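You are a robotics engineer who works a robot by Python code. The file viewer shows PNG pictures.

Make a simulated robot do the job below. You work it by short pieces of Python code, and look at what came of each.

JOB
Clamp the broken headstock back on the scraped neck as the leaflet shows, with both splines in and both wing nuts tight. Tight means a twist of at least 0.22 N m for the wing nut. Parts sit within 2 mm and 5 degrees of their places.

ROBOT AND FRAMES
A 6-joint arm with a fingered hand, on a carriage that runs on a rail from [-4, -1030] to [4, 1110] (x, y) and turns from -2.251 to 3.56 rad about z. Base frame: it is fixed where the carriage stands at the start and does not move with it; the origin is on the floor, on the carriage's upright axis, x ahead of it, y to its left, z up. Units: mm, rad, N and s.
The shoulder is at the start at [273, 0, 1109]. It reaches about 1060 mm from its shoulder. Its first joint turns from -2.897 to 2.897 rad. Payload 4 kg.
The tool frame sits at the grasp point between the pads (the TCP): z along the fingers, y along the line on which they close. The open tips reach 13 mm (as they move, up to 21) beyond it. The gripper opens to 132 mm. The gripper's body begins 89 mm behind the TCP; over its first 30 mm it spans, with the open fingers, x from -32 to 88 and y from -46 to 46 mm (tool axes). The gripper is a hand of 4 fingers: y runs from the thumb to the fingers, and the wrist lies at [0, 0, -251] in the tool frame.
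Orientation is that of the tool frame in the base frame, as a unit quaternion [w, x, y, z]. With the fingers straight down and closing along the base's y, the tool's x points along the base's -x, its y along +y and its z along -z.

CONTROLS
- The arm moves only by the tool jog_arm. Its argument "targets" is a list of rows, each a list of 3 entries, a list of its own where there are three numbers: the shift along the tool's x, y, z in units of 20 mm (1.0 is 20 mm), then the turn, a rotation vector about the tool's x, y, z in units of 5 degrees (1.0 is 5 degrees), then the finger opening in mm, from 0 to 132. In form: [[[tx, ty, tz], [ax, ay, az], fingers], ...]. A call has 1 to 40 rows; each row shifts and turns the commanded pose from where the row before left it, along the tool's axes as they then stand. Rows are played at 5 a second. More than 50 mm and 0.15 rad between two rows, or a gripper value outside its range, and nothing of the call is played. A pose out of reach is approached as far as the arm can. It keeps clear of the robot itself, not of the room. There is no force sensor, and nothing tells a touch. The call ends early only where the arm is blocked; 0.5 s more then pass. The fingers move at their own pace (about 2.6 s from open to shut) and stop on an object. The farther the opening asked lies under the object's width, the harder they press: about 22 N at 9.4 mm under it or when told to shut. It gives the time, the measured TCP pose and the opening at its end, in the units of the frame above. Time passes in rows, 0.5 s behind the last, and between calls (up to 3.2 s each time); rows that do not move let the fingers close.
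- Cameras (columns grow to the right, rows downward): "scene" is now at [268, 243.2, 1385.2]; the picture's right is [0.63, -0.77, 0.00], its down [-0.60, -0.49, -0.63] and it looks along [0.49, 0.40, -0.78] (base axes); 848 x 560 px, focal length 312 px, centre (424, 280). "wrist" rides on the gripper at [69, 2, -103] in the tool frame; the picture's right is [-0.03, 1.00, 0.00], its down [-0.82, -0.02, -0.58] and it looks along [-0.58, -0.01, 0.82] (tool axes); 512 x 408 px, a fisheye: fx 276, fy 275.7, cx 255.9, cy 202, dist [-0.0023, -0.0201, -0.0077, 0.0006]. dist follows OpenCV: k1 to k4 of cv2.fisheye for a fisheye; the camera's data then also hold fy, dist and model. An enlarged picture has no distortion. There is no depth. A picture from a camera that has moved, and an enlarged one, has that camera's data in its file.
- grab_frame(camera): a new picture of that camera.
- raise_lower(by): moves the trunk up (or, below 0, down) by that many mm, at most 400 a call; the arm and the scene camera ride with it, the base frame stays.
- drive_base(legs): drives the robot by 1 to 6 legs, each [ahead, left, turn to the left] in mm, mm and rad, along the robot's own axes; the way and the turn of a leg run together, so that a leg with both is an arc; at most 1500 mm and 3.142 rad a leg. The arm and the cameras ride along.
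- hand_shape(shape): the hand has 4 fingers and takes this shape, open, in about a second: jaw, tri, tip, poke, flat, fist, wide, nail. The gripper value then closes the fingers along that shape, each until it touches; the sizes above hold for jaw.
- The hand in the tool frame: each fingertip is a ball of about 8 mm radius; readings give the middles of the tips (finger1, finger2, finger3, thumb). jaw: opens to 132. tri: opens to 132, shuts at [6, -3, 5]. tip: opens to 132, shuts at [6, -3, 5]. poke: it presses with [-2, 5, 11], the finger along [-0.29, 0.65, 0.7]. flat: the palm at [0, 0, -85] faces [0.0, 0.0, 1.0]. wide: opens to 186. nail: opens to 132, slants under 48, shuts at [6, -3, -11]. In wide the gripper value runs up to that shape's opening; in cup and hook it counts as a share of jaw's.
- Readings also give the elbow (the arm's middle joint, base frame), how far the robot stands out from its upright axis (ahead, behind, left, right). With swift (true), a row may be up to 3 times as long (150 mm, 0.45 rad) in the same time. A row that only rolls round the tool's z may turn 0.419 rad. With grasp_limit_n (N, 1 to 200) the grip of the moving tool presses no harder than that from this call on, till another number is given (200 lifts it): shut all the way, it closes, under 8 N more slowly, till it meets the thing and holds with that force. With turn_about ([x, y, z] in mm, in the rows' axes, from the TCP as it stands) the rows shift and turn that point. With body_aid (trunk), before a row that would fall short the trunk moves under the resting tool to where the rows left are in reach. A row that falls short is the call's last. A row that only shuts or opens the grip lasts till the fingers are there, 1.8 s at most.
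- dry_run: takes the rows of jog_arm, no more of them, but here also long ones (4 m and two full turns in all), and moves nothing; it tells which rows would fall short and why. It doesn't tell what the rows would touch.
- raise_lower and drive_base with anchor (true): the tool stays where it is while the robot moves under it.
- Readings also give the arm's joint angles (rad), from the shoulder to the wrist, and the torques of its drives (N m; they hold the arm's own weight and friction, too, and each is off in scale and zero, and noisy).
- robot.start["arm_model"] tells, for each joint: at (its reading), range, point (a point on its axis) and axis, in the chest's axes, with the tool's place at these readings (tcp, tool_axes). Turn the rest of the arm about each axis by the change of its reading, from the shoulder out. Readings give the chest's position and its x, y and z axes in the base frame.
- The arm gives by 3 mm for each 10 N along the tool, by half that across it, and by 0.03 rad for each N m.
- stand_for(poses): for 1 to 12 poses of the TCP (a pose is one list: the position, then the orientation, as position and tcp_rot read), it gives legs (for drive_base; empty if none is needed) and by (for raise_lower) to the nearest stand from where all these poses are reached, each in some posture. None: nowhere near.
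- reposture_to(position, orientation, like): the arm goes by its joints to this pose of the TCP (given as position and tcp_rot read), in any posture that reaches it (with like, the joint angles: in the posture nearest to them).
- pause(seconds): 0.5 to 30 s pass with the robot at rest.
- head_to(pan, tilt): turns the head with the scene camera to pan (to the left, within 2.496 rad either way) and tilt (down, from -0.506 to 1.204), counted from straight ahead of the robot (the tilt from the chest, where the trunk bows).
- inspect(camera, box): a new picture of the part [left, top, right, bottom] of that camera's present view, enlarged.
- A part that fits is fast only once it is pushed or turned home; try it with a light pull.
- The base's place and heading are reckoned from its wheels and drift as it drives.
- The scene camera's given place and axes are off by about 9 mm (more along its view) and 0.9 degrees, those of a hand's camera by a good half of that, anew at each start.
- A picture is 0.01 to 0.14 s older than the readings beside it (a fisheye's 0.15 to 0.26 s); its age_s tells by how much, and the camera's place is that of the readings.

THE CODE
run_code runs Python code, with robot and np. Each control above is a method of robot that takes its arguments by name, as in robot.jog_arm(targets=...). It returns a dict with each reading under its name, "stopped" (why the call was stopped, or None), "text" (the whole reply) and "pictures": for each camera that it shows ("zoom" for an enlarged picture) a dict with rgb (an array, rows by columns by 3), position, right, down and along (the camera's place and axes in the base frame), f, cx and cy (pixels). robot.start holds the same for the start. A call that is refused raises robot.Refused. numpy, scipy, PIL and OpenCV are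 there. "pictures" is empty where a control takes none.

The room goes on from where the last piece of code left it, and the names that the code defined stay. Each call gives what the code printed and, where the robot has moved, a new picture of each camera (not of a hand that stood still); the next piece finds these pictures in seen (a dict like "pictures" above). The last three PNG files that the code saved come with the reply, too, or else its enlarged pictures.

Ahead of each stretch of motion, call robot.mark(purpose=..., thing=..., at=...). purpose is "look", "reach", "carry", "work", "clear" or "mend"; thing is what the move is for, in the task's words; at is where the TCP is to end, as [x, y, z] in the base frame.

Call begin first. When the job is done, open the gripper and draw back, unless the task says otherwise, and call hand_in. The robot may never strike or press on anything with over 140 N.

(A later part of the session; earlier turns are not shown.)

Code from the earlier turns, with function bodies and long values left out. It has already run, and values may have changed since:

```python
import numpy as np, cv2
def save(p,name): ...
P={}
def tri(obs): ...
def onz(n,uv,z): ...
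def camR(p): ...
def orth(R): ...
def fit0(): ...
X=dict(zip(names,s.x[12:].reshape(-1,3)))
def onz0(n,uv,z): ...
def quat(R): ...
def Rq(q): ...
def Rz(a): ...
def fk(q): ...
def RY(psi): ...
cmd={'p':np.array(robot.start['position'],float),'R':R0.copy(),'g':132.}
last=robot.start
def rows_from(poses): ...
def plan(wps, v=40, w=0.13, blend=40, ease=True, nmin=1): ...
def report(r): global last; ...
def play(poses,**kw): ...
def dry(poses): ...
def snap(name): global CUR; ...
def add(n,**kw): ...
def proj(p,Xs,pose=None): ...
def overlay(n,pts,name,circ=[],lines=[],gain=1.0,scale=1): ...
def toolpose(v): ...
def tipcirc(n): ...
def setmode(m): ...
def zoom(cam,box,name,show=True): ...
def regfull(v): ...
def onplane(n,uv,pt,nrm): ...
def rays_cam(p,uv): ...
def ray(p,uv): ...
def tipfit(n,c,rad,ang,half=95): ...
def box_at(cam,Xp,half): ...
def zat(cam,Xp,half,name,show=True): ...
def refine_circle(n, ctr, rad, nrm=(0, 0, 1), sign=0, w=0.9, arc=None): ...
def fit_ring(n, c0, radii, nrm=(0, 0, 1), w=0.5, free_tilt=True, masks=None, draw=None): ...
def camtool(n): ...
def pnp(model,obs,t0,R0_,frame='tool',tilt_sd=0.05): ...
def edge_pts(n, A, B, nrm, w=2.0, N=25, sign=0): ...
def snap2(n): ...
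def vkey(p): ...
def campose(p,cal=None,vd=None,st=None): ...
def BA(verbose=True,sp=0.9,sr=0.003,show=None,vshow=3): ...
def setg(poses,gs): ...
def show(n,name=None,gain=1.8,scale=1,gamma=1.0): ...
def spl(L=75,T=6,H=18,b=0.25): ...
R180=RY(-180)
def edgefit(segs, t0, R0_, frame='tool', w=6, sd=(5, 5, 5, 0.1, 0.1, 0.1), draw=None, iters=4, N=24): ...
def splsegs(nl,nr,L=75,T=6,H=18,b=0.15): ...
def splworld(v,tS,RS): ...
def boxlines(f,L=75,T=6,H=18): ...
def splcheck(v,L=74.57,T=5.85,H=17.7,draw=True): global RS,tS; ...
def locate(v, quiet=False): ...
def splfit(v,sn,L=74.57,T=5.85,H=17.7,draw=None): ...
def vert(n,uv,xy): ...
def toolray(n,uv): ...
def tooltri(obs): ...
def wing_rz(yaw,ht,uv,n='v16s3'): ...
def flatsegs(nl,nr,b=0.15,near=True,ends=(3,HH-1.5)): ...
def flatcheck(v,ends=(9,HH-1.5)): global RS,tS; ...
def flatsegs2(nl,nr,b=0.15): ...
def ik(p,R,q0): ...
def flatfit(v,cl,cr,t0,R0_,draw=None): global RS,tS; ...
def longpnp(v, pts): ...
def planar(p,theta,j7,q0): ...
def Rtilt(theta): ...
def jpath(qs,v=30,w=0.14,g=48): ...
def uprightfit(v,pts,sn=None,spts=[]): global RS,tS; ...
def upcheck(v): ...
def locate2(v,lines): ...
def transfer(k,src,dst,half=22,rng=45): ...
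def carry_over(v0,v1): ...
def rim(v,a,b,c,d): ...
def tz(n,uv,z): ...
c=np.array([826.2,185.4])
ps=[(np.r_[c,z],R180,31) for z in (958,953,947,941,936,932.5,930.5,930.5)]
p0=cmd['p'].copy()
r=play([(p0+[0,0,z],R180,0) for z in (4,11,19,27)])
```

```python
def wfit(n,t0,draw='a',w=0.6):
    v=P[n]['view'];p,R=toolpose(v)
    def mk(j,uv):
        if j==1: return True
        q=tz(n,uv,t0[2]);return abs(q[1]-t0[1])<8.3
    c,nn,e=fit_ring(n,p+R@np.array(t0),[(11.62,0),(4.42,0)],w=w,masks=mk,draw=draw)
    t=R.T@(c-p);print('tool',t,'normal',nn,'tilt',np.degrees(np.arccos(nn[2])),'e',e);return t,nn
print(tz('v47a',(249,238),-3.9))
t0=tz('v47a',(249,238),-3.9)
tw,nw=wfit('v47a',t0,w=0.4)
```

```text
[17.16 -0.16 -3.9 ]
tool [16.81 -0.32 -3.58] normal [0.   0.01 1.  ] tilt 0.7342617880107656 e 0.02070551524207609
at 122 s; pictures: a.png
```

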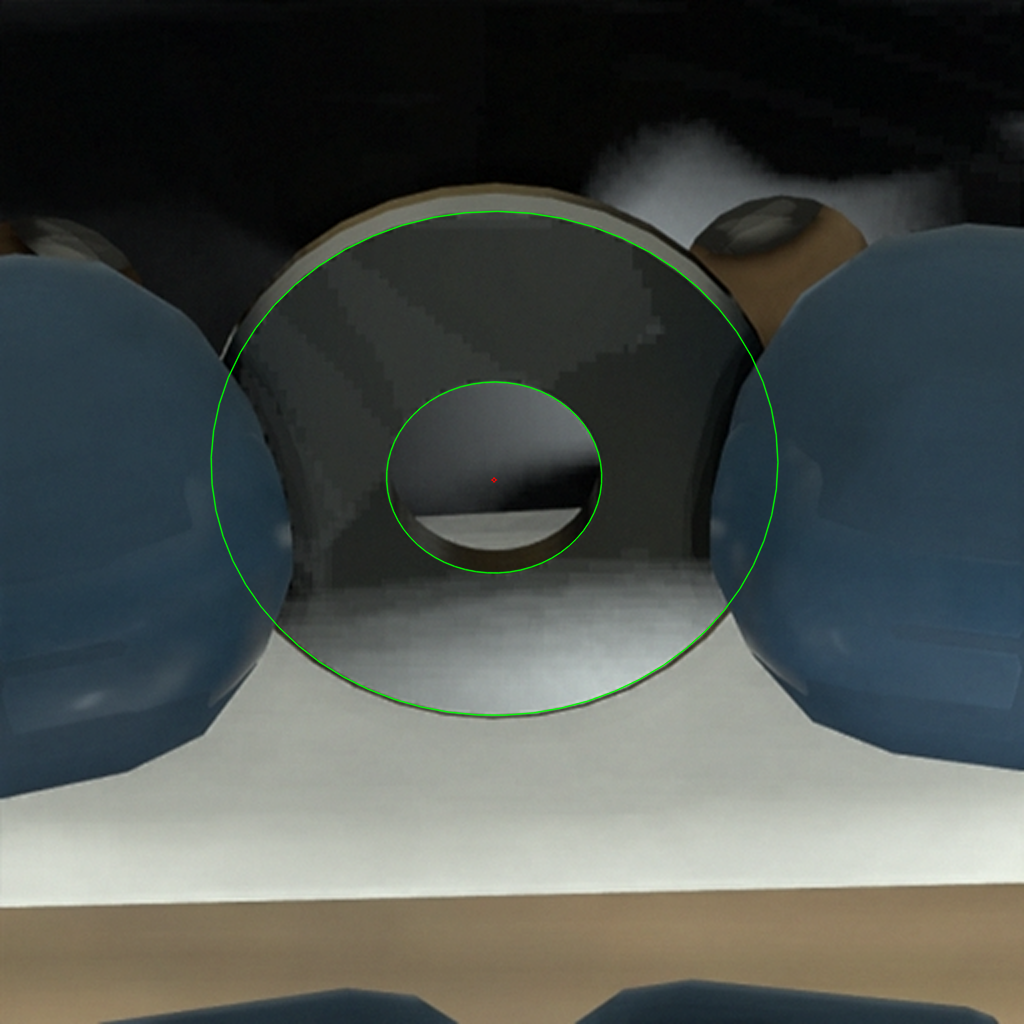

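```python
T=np.array([X['sB'][0]-tw[0],X['sB'][1]+tw[1]-0.8,982.6])
ps=plan([((838,205,988),R180,0),((T[0],T[1],997),R180,0),(T,R180,0)],v=16,blend=18)
print(len(ps));r=play(ps);r=robot.pause(seconds=0.5);report(r)
snap2('v48');zoom('wrist',[226,135,296,205],'v48a');zat('scene',X['sB'],18,'v48s')
```

```text
13
t 125.2 stop None pos [890.3 310.9 982.3] err [ 0.61  0.31 -0.3 ] roterr(deg) [-0.11 -0.11 -0.23] grip 8.0
  q [0.171, 0.67, 0.0, 1.511, -0.002, 0.96, 1.405] tau [-0.56, -27.45, -0.2, -8.67, 0.02, -0.05, 0.01] chest [272.7, 417.8, 1107.4]
t 125.7 stop None pos [890.3 310.9 982.5] err [ 0.61  0.31 -0.1 ] roterr(deg) [-0.11 -0.11 -0.23] grip 8.0
  q [0.171, 0.67, 0.0, 1.511, -0.002, 0.96, 1.405] tau [-0.09, -27.42, -0.13, -8.3, -0.03, -0.01, 0.01] chest [272.6, 417.8, 1107.5]
at 126 s; pictures: scene, wrist, v48a.png, v48s.png
```

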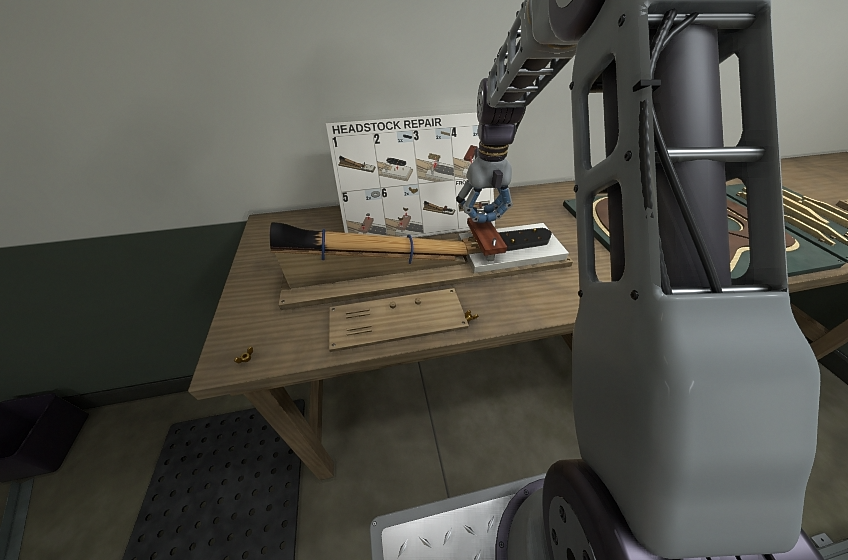

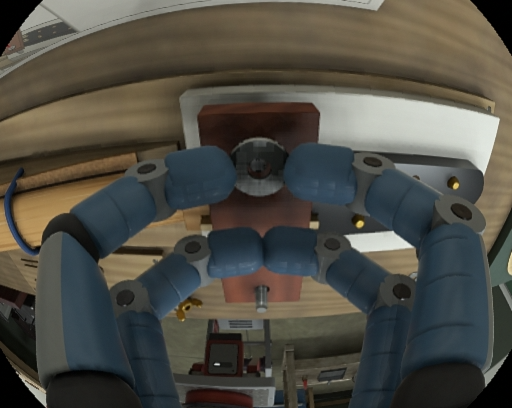

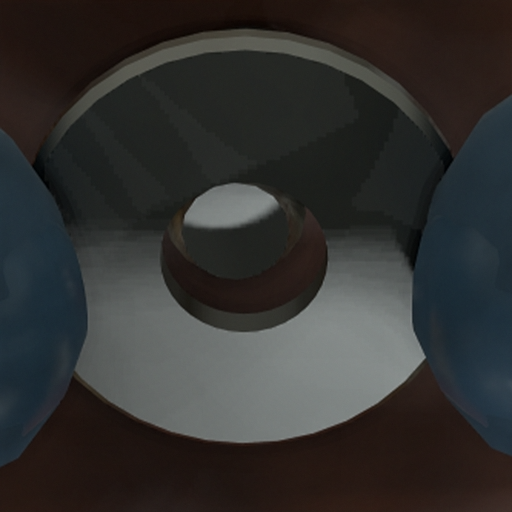

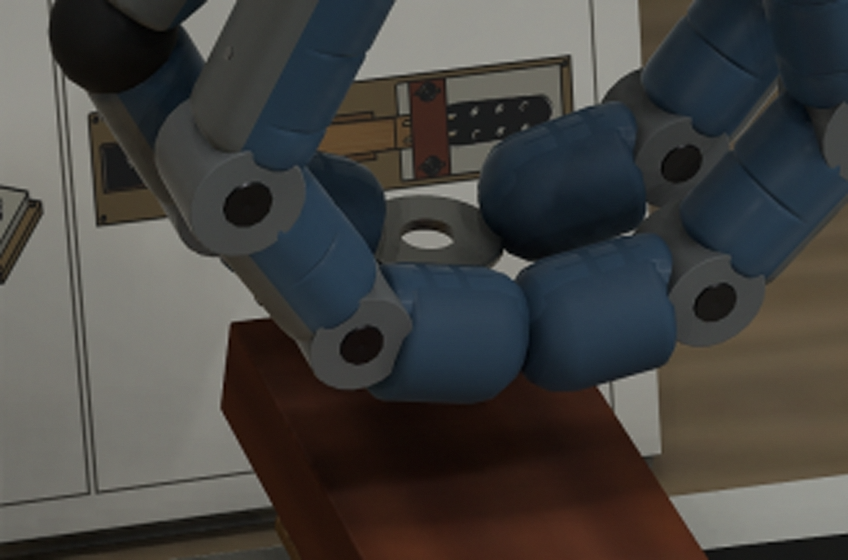

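```python
tw,nw=wfit('v48a',tw,w=0.3,draw=None)
zat('wrist',X['sF'],30,'v48f')
for z in (1.0,2.0,3.0): print(z,tz('v48a',(235,233),z),tz('v48a',(236,279),z),tz('v48a',(183,233),z),tz('v48a',(287,233),z))
print('scene',vert('v48s',(428,234),X['sB'][:2]))
```

```text
tool [16.84 -0.19 -3.6 ] normal [0.   0.02 1.  ] tilt 1.0914081927013206 e 0.014956912457342764
1.0 [16.02 -0.65  1.  ] [13.14 -0.65  1.  ] [16.09 -3.51  1.  ] [15.95  2.21  1.  ]
2.0 [15.5  -0.65  2.  ] [12.59 -0.65  2.  ] [15.57 -3.54  2.  ] [15.42  2.24  2.  ]
3.0 [14.98 -0.65  3.  ] [12.04 -0.65  3.  ] [15.05 -3.57  3.  ] [14.9   2.27  3.  ]
scene [906.55 311.81 988.06]
at 126 s; pictures: v48f.png
```

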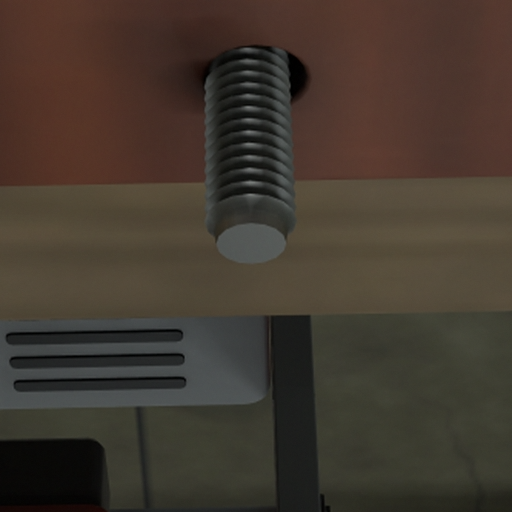

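```python
for z in (1.0,2.0,3.0,4): a=tz('v48a',(235,233),z);b=tz('v48f',(251.3,243),z);print(z,a,b,np.linalg.norm(a-b))
show('v48a','a',2.5,2)
```

```text
1.0 [16.02 -0.65  1.  ] [-83.02  -0.31   1.  ] 99.04343773072624
2.0 [15.5  -0.65  2.  ] [-84.6   -0.31   2.  ] 100.09725281160046
3.0 [14.98 -0.65  3.  ] [-86.17  -0.31   3.  ] 101.15106789247473
4 [14.45 -0.65  4.  ] [-87.75  -0.31   4.  ] 102.20488297334903
at 126 s; pictures: a.png
```

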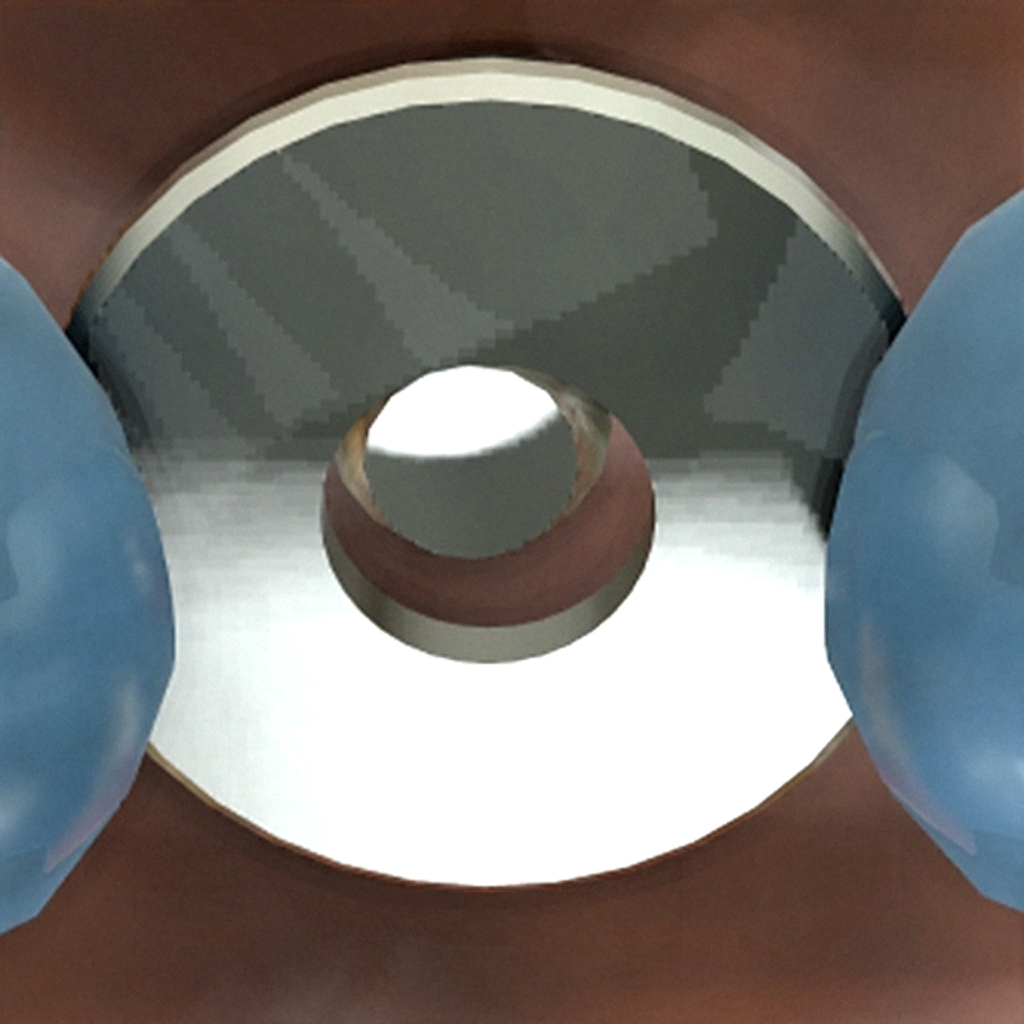

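```python
c=cmd['p'][:2]+[-1.25,0.42]
ps=[(np.r_[c,z],R180,0) for z in (982.2,981.4,980.2,979,977.7,976.2)]
r=play(ps)
snap2('v49');zoom('wrist',[226,135,296,205],'v49a')
```

```text
t 127.2 stop None pos [888.3 311.2 976.8] err [-0.14  0.19  0.6 ] roterr(deg) [-0.11 -0.   -0.23] grip 8.0
  q [0.171, 0.674, 0.0, 1.52, -0.002, 0.946, 1.405] tau [-0.14, -27.49, -0.11, -8.27, -0.05, 0.0, 0.01] chest [272.6, 417.8, 1107.4]
at 127 s; pictures: scene, wrist, v49a.png
```

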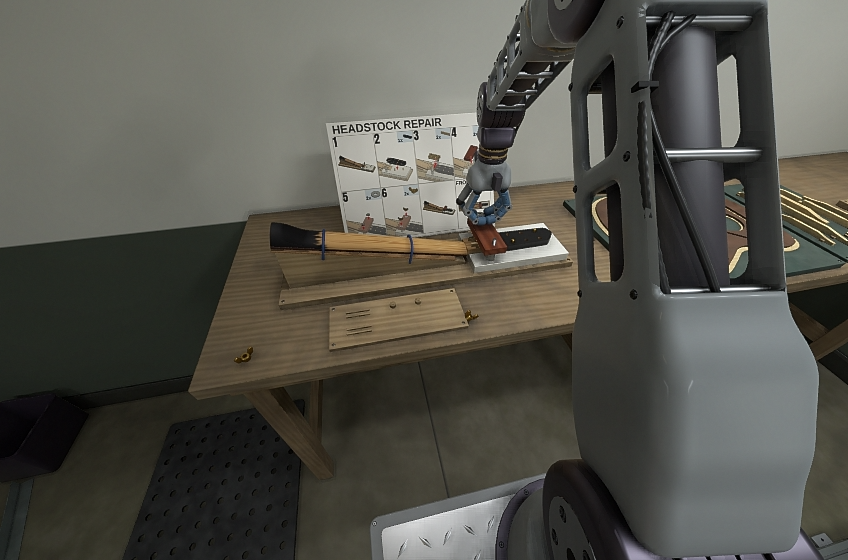

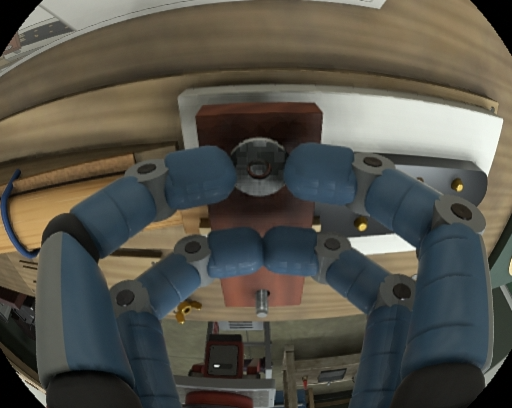

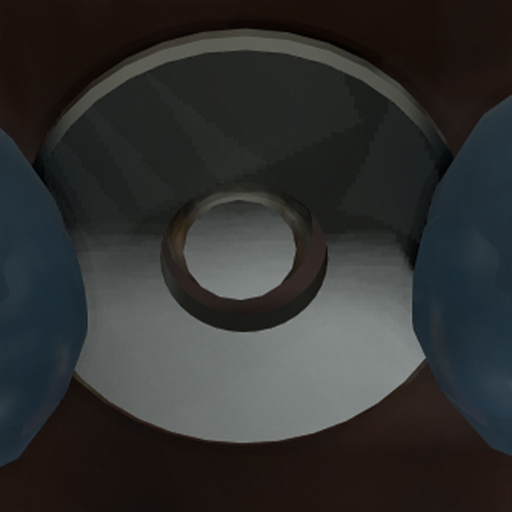

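```python
c=cmd['p'][:2]+[0,0.15]
ps=[(np.r_[c,z],R180,0) for z in (974.5,972,969,966.5,964.8,964.0,964.0)]
r=play(ps)
robot.mark(purpose='clear',thing='washer',at=[888,311,992])
ps=[(np.r_[c,z],R180,32) for z in (964.1,964.3,964.8,966,970)]
r=play(ps);print(r['fingertips'])
snap2('v50');zoom('wrist',[206,120,316,230],'v50a')
```

```text
t 128.6 stop None pos [889.3 310.6 963.8] err [ 0.86 -0.56 -0.2 ] roterr(deg) [-0.11 -0.   -0.11] grip 7.9
  q [0.173, 0.689, 0.0, 1.532, -0.002, 0.92, 1.405] tau [0.23, -27.3, -0.16, -7.97, -0.03, -0.06, -0.02] chest [272.7, 417.8, 1107.4]
t 131.0 stop None pos [889.3 310.3 969.2] err [ 0.86 -0.86 -0.8 ] roterr(deg) [-0.11 -0.   -0.11] grip 32.4
  q [0.173, 0.684, 0.0, 1.527, -0.002, 0.93, 1.403] tau [-0.17, -27.22, -0.11, -8.0, -0.04, -0.09, -0.01] chest [272.6, 417.8, 1107.5]
[[18.1, 24.3, -11.0], [-18.3, 24.5, -10.8], [-18.4, -24.3, -10.3], [18.1, -24.1, -11.1]]
at 131 s; pictures: scene, wrist, v50a.png
```

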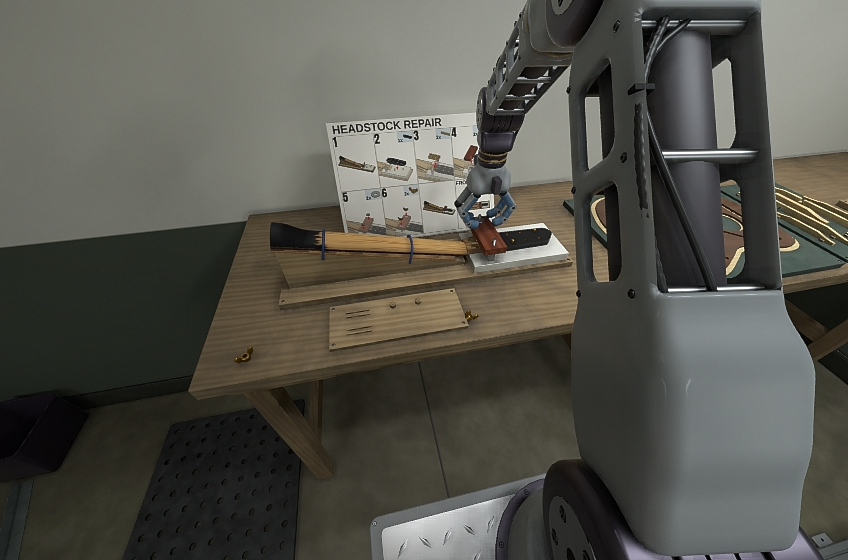

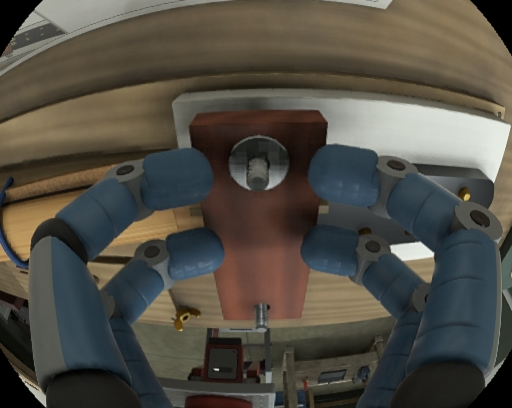

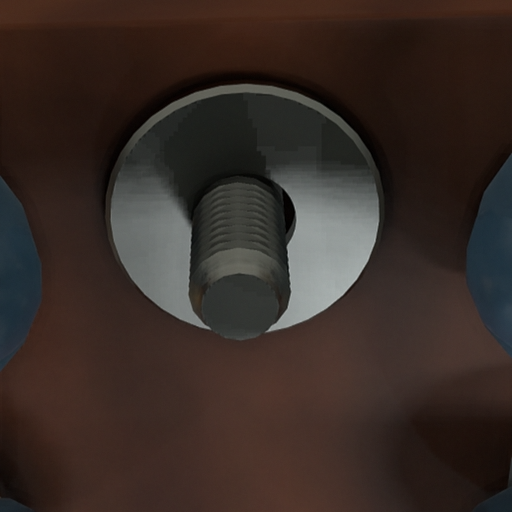

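```python
W=X['wB2'];T=np.array([W[0]-17.6-0.5,W[1]-0.4-0.5])
robot.mark(purpose='reach',thing='washer',at=[T[0],T[1],875])
ps=plan([((886,308,1003),R180,32),((790,215,1000),R180,32),((T[0]+4,T[1]+4,935),R180,32),((T[0],T[1],898),R180,32)],v=30,blend=28)
print(len(ps));print(np.array([p[0] for p in ps]).round())
r=play(ps);r=robot.pause(seconds=0.5);report(r)
snap2('v51');zat('wrist',W,40,'v51a');zat('scene',W,30,'v51s')
```

```text
15
[[ 888.  310.  979.]
 [ 885.  307.  997.]
 [ 869.  291. 1002.]
 [ 849.  272. 1002.]
 [ 828.  252. 1001.]
 [ 808.  233. 1001.]
 [ 788.  214.  997.]
 [ 769.  196.  988.]
 [ 749.  179.  976.]
 [ 730.  162.  965.]
 [ 710.  145.  954.]
 [ 691.  128.  943.]
 [ 677.  116.  926.]
 [ 675.  113.  907.]
 [ 674.  112.  898.]]
t 134.6 stop None pos [672.7 112.4 898. ] err [-0.81  0.33  0.  ] roterr(deg) [-0.11 -0.   -0.11] grip 32.4
  q [0.653, 0.576, 0.0, 1.99, -0.002, 0.574, 0.923] tau [0.21, -23.32, 0.01, -5.79, -0.02, 0.08, -0.02] chest [272.6, 417.8, 1107.5]
t 135.1 stop None pos [672.7 112.5 898. ] err [-0.81  0.43  0.  ] roterr(deg) [-0.11 -0.   -0.23] grip 32.4
  q [0.653, 0.576, 0.0, 1.99, -0.002, 0.574, 0.923] tau [-0.16, -23.1, -0.17, -6.23, -0.03, 0.04, 0.01] chest [272.6, 417.8, 1107.5]
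at 135 s; pictures: scene, wrist, v51a.png, v51s.png
```

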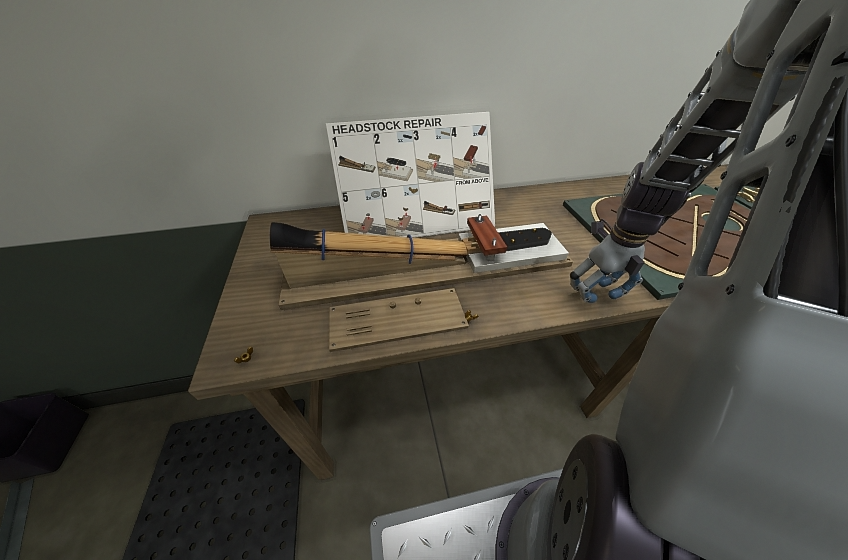

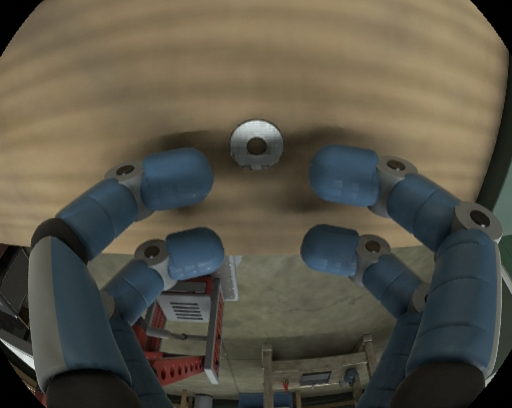

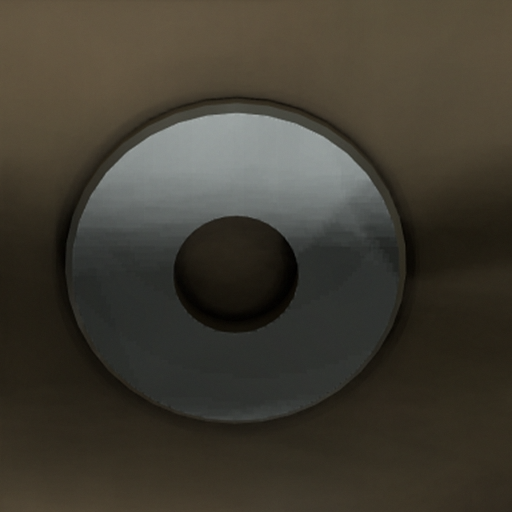

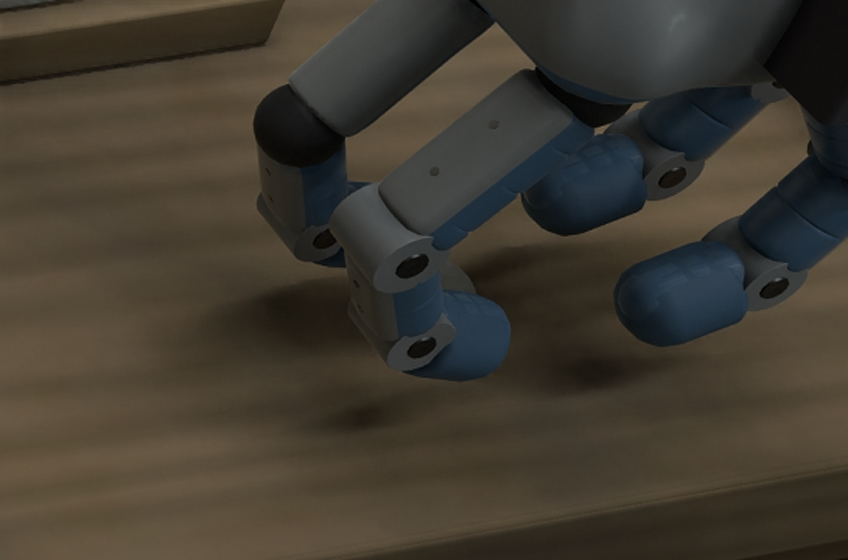

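```python
t0=tz('v51a',(236,274),16.5);print(t0)
p,R=toolpose('v51')
c,nn,e=fit_ring('v51a',p+R@t0,[(11.62,0),(4.42,0)],w=0.3,free_tilt=False,draw='a');print(R.T@(c-p),c,e)
```

```text
[17.68 -1.17 16.5 ]
[17.34 -1.19 16.97] [690.64 114.24 881.02] 0.015089938534928127
at 135 s; pictures: a.png
```

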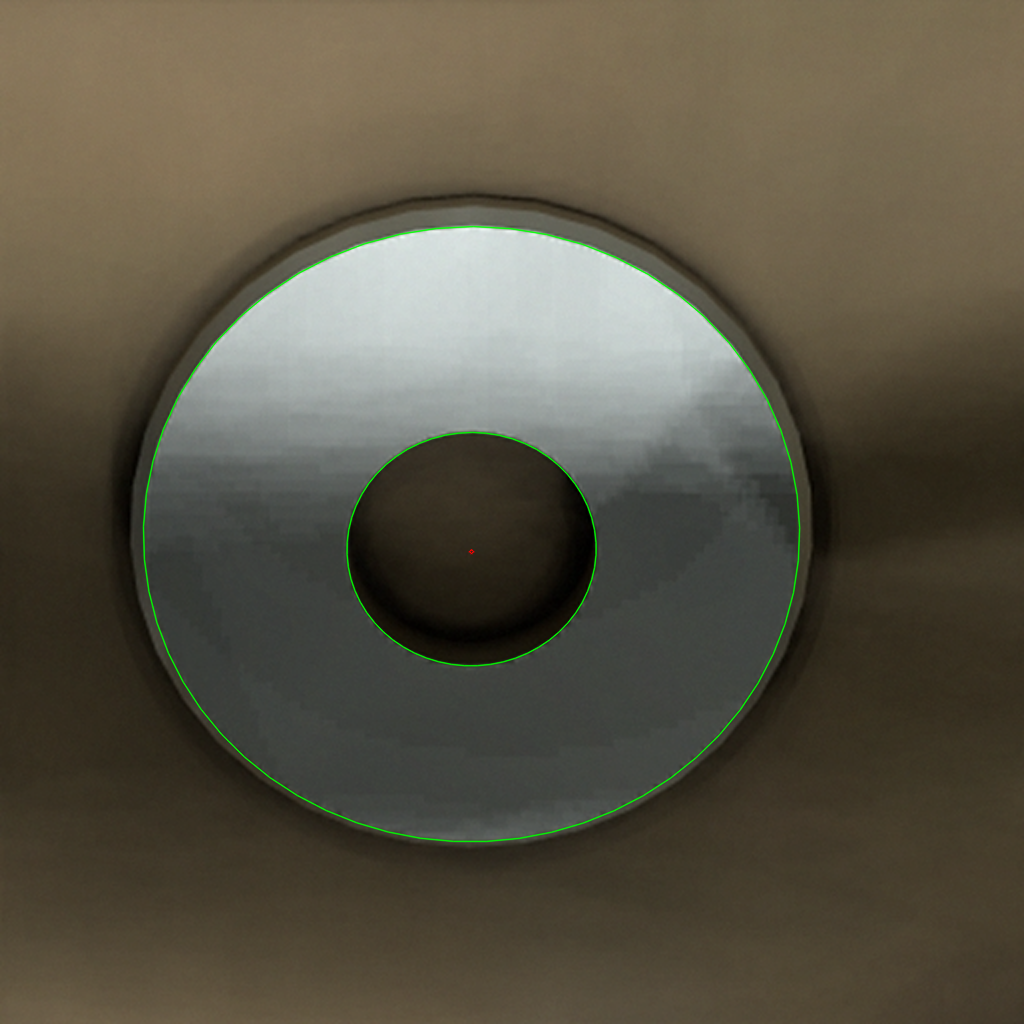

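```python
c=cmd['p'][:2]+[-0.2,0.9]
ps=[(np.r_[c,z],R180,32) for z in (895.5,890.5,885,880,876.5,874.3,873.7)]
r=play(ps)
r=play([(cmd['p'],R180,0)]*4,grasp_limit_n=5);f=np.array(r['fingertips']);print(f)
if 30<f[0,1]-f[3,1]<36:
    robot.mark(purpose='carry',thing='washer',at=[789,311.5,964])
    p0=cmd['p'].copy();r=play([(p0+[0,0,z],R180,0) for z in (4,11,19,27)]);print(r['fingertips'])
snap2('v52');zoom('wrist',[206,120,316,230],'v52a')
```

```text
t 136.7 stop None pos [673.6 112.2 875.6] err [ 0.29 -0.77  1.9 ] roterr(deg) [-0.11 -0.11 -0.23] grip 32.7
  q [0.649, 0.618, 0.0, 1.995, -0.002, 0.527, 0.927] tau [-0.64, -19.97, -0.14, -5.13, -0.03, -0.39, 0.06] chest [272.4, 417.9, 1107.6]
t 138.0 stop None pos [674.6 113.2 876. ] err [1.29 0.23 2.3 ] roterr(deg) [-0.23 -0.23 -0.34] grip 13.3
  q [0.651, 0.618, 0.0, 1.995, -0.002, 0.525, 0.925] tau [-0.92, -19.05, -0.15, -4.01, -0.01, 0.31, 0.01] chest [272.5, 417.8, 1107.5]
[[ 17.8  14.9 -11.5]
 [-17.9   8.9 -10.7]
 [-17.4  -9.1 -11.3]
 [ 17.6 -17.9 -12. ]]
t 139.3 stop None pos [673.3 114.8 901.1] err [-0.01  1.83  0.4 ] roterr(deg) [-0.11 -0.   -0.23] grip 7.5
  q [0.648, 0.571, 0.0, 1.99, -0.002, 0.581, 0.929] tau [0.1, -22.85, -0.12, -6.01, -0.03, 0.02, -0.06] chest [272.6, 417.8, 1107.5]
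[[17.3, 14.8, -10.0], [-17.9, 6.7, -10.9], [-18.0, -5.2, -12.3], [17.7, -16.6, -9.6]]
at 139 s; pictures: scene, wrist, v52a.png
```

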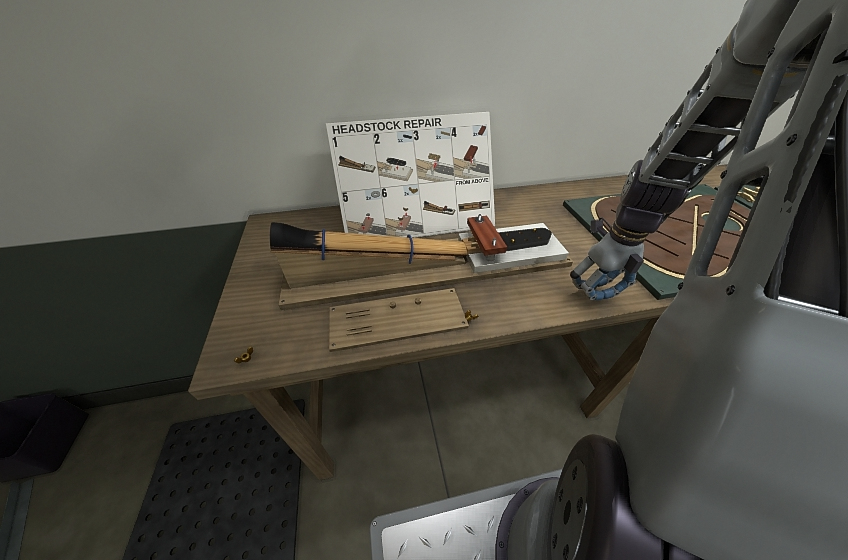

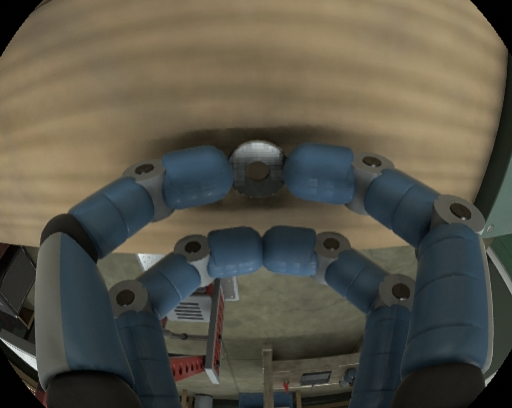

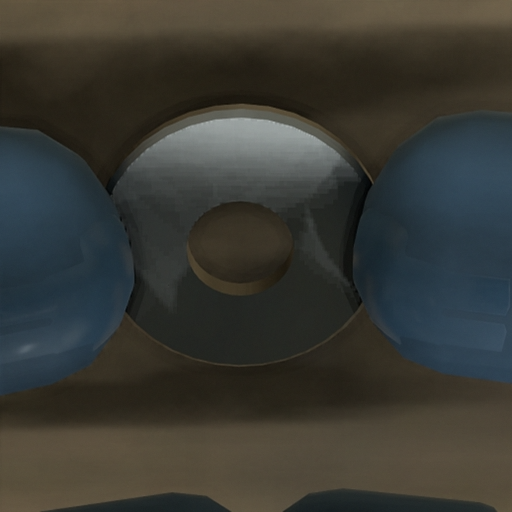

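```python
t0=tz('v52a',(241,248),-3.6);tw,nw=wfit('v52a',t0,w=0.35,draw=None)
T=np.array([X['sF'][0]-tw[0]-1.0,X['sF'][1]+tw[1]-0.4,982.6])
ps=plan([((690,140,945),R180,0),((745,235,996),R180,0),((T[0],T[1],998),R180,0),(T,R180,0)],v=24,blend=22)
print(len(ps));print(np.array([p[0] for p in ps]).round())
r=play(ps);r=robot.pause(seconds=0.5);report(r)
snap2('v53');zoom('wrist',[226,135,296,205],'v53a');zat('wrist',X['sB'],30,'v53b');zat('scene',X['sF'],18,'v53s')
```

```text
tool [15.4  -1.03 -2.38] normal [0.02 0.03 1.  ] tilt 2.0776766365328263 e 0.035603477965324704
14
[[676. 117. 907.]
 [681. 125. 920.]
 [688. 137. 938.]
 [697. 152. 951.]
 [708. 170. 961.]
 [718. 189. 971.]
 [729. 207. 981.]
 [739. 225. 990.]
 [750. 244. 996.]
 [762. 264. 997.]
 [774. 283. 997.]
 [786. 303. 998.]
 [790. 311. 990.]
 [790. 311. 983.]]
t 142.7 stop None pos [787.9 311.5 981.6] err [-2.13  0.96 -1.  ] roterr(deg) [-0.11 -0.   -0.23] grip 7.5
  q [0.202, 0.475, 0.0, 1.873, -0.002, 0.796, 1.374] tau [0.3, -22.59, -0.13, -7.46, 0.01, -0.04, -0.02] chest [272.6, 417.8, 1107.5]
t 143.2 stop None pos [788.  311.4 981.7] err [-2.03  0.86 -0.9 ] roterr(deg) [-0.11 -0.   -0.23] grip 7.5
  q [0.202, 0.475, 0.0, 1.873, -0.002, 0.794, 1.374] tau [-0.17, -22.47, -0.16, -7.65, -0.07, 0.02, 0.04] chest [272.6, 417.8, 1107.5]
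Traceback (most recent call last):
  File "code130", line 6, in <module>
    snap2('v53');zoom('wrist',[226,135,296,205],'v53a');zat('wrist',X['sB'],30,'v53b');zat('scene',X['sF'],18,'v53s')
                                                        ~~~^^^^^^^^^^^^^^^^^^^^^^^^^^^
  File "code26", line 10, in zat
    def zat(cam,Xp,half,name,show=True): return zoom(cam,box_at(cam,Xp,half),name,show)
                                                ~~~~^^^^^^^^^^^^^^^^^^^^^^^^^^^^^^^^^^^
  File "code21", line 5, in zoom
    z=_zoom(cam,box,name,show);z['pos0']=np.array(z['position'],float)
  File "code11", line 12, in zoom
    r=robot.inspect(camera=cam, box=[int(round(b)) for b in box]); z=r['pictures']['zoom']; z['view']=CUR;z['cam']=cam;P[name]=z
Refused: -62 is not a number from 0 to 408
at 143 s; pictures: scene, wrist, v53a.png
```

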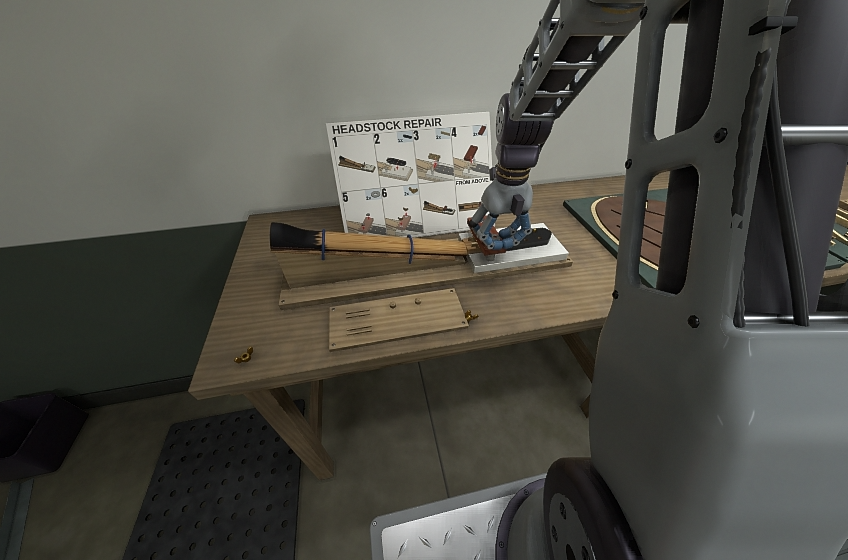

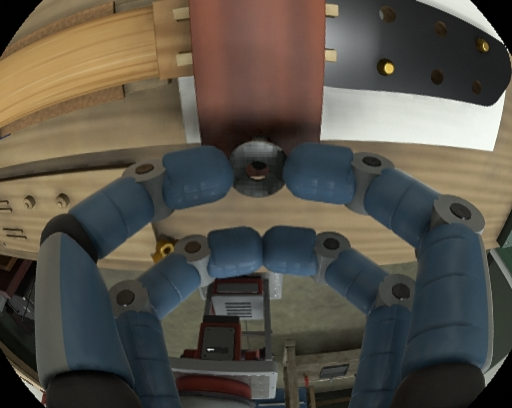

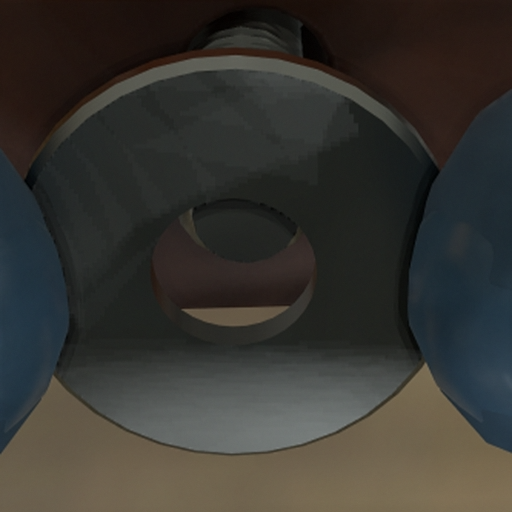

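```python
t0=tz('v53a',(234,272),-3.0);print(t0);tw,nw=wfit('v53a',t0,w=0.3,draw='a')
zoom('wrist',[356,35,416,95],'v53p');show('v53a','b',2.8,2)
for z in (0.5,1.2,2.0): print(z,tz('v53a',(245,262),z),tz('v53a',(192,214),z),tz('v53a',(245,215),z))
```

```text
[15.85 -0.87 -3.  ]
tool [15.84 -0.89 -3.18] normal [-0.01  0.02  1.  ] tilt 1.0561984020272344 e 0.01562243409598807
0.5 [14.55 -0.26  0.5 ] [17.57 -3.09  0.5 ] [17.43 -0.21  0.5 ]
1.2 [14.17 -0.26  1.2 ] [17.22 -3.11  1.2 ] [17.08 -0.2   1.2 ]
2.0 [13.73 -0.25  2.  ] [16.81 -3.13  2.  ] [16.67 -0.2   2.  ]
at 143 s; pictures: a.png, v53p.png, b.png
```

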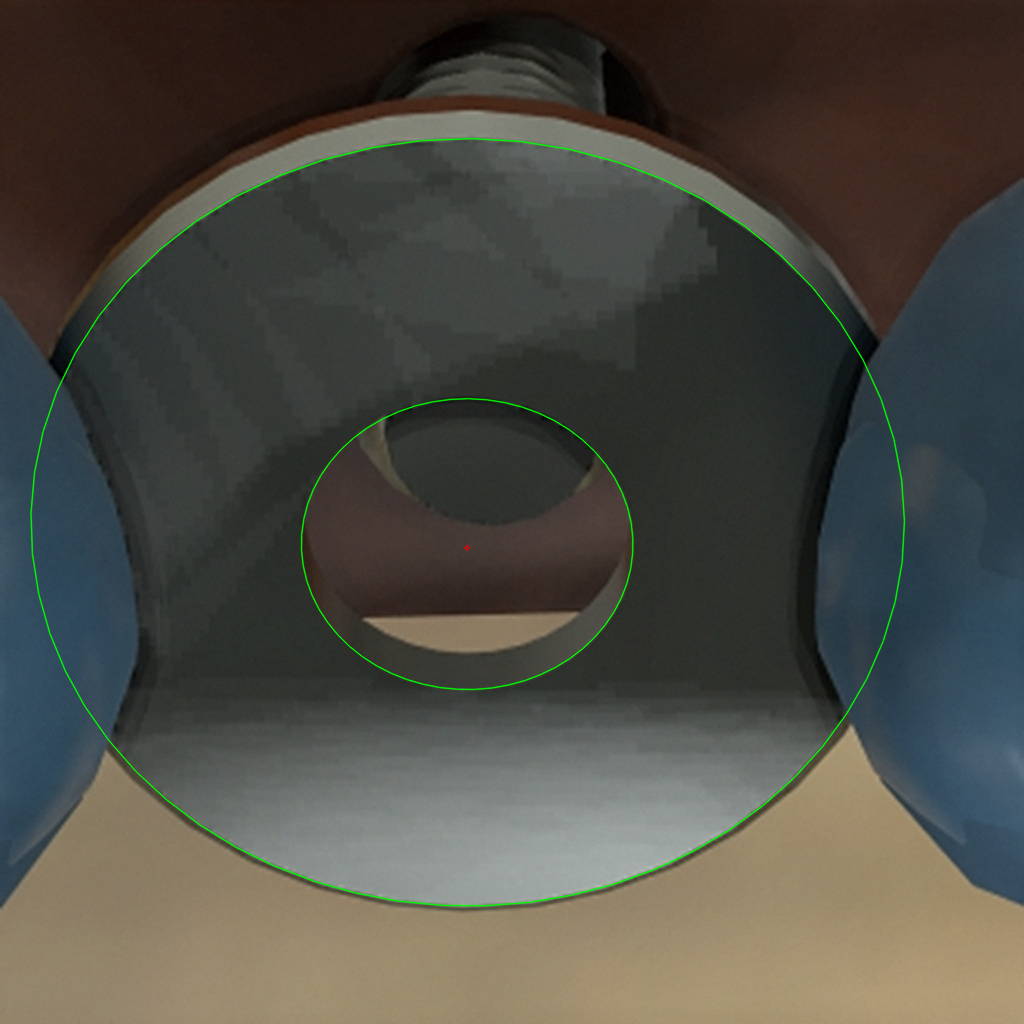

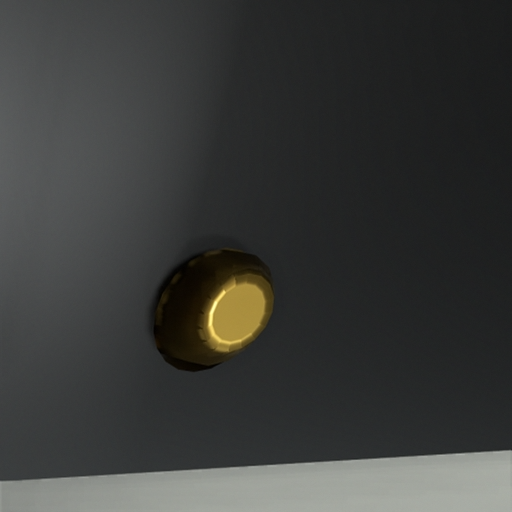

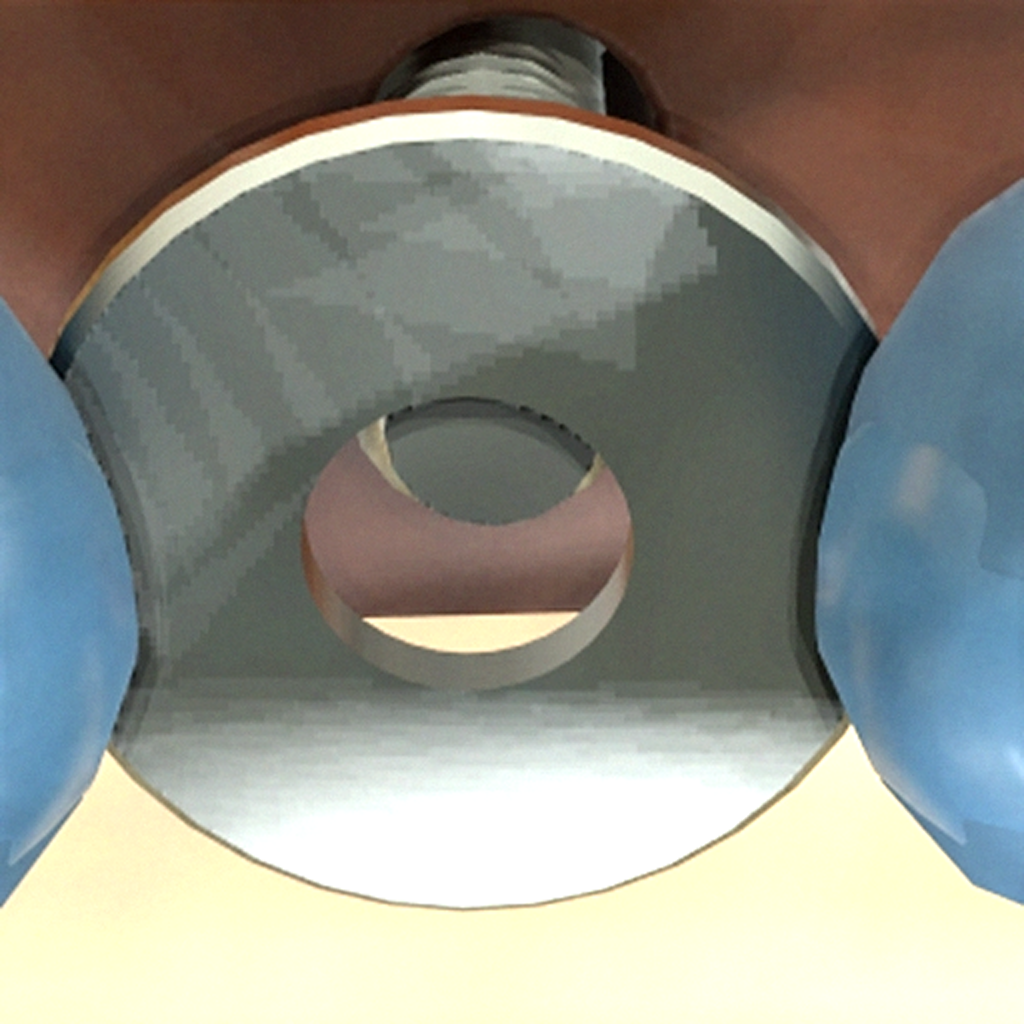

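```python
c=cmd['p'][:2]+[1.15,-0.65]
ps=[(np.r_[c,z],R180,0) for z in (982.4,981.7,980.6,979.3,978,976.5,974.5,972,969,966.8,965.2,964.6)]
r=play(ps)
snap2('v54');zoom('wrist',[206,120,316,230],'v54a');zat('scene',X['sF']-[0,0,10],18,'v54s')
```

```text
t 146.1 stop None pos [790.2 310.4 963.7] err [-0.98  0.51 -0.9 ] roterr(deg) [-0.11 -0.   -0.34] grip 3.4
  q [0.204, 0.504, 0.0, 1.878, -0.002, 0.757, 1.372] tau [-0.49, -21.74, 0.11, -6.76, 0.03, 0.18, 0.02] chest [272.6, 417.7, 1107.4]
at 146 s; pictures: scene, wrist, v54a.png, v54s.png
```

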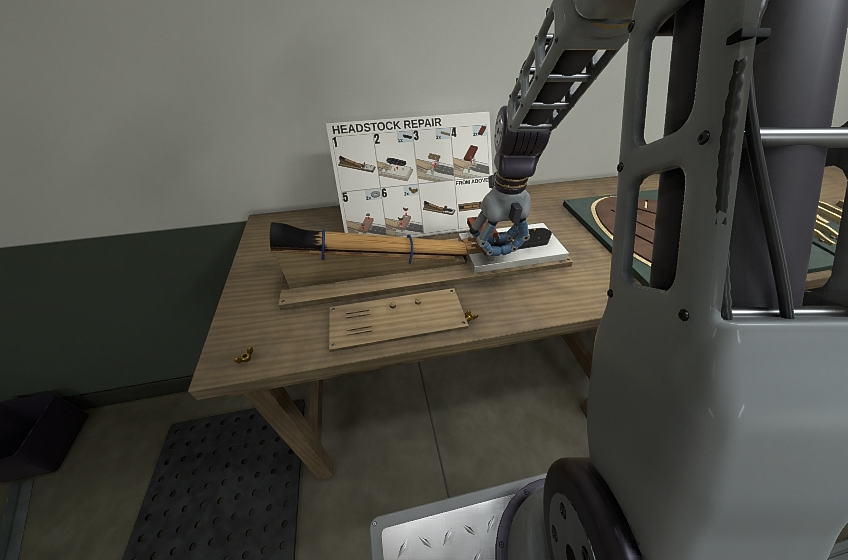

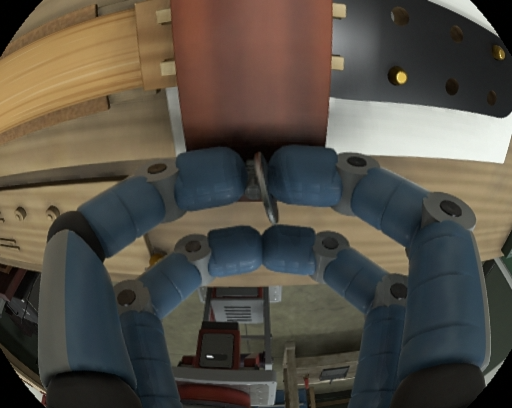

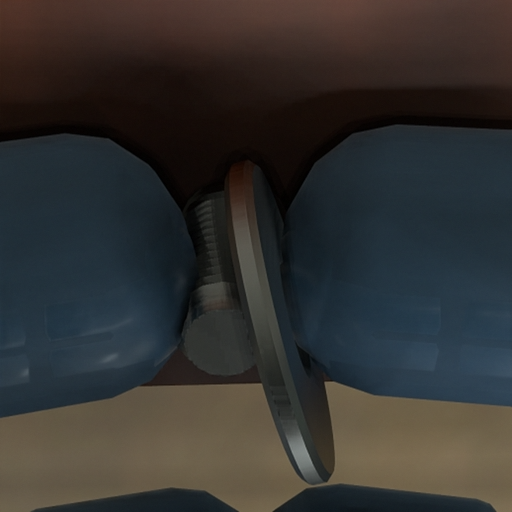

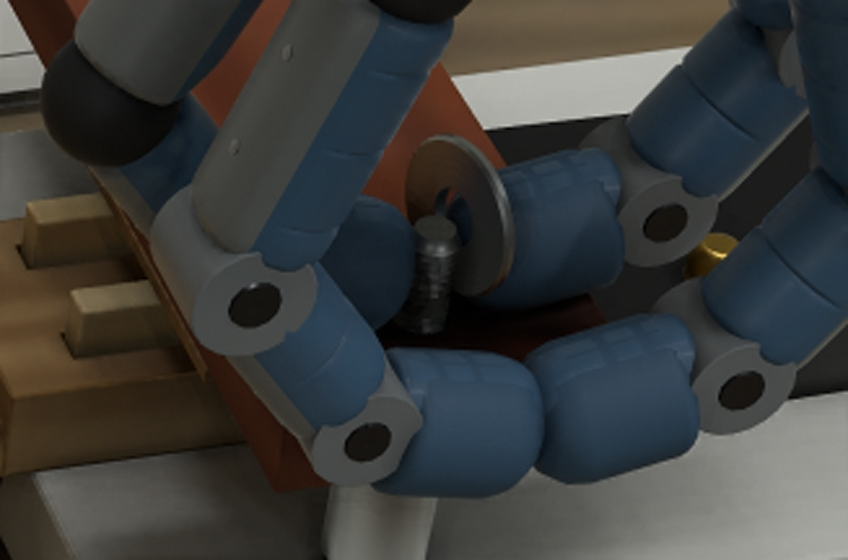

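```python
print(last['fingertips'])
zoom('wrist',[221,145,301,225],'v54b',show=False);zat('scene',X['sF']-[0,0,3],9,'v54t',show=False)
show('v54b','a',2.6,2);show('v54t','b',2.2,1.3)
```

```text
[[18.3, 10.0, -11.5], [-17.9, 6.7, -10.9], [-17.4, -5.9, -10.4], [18.7, -10.9, -12.3]]
at 146 s; pictures: a.png, b.png
```

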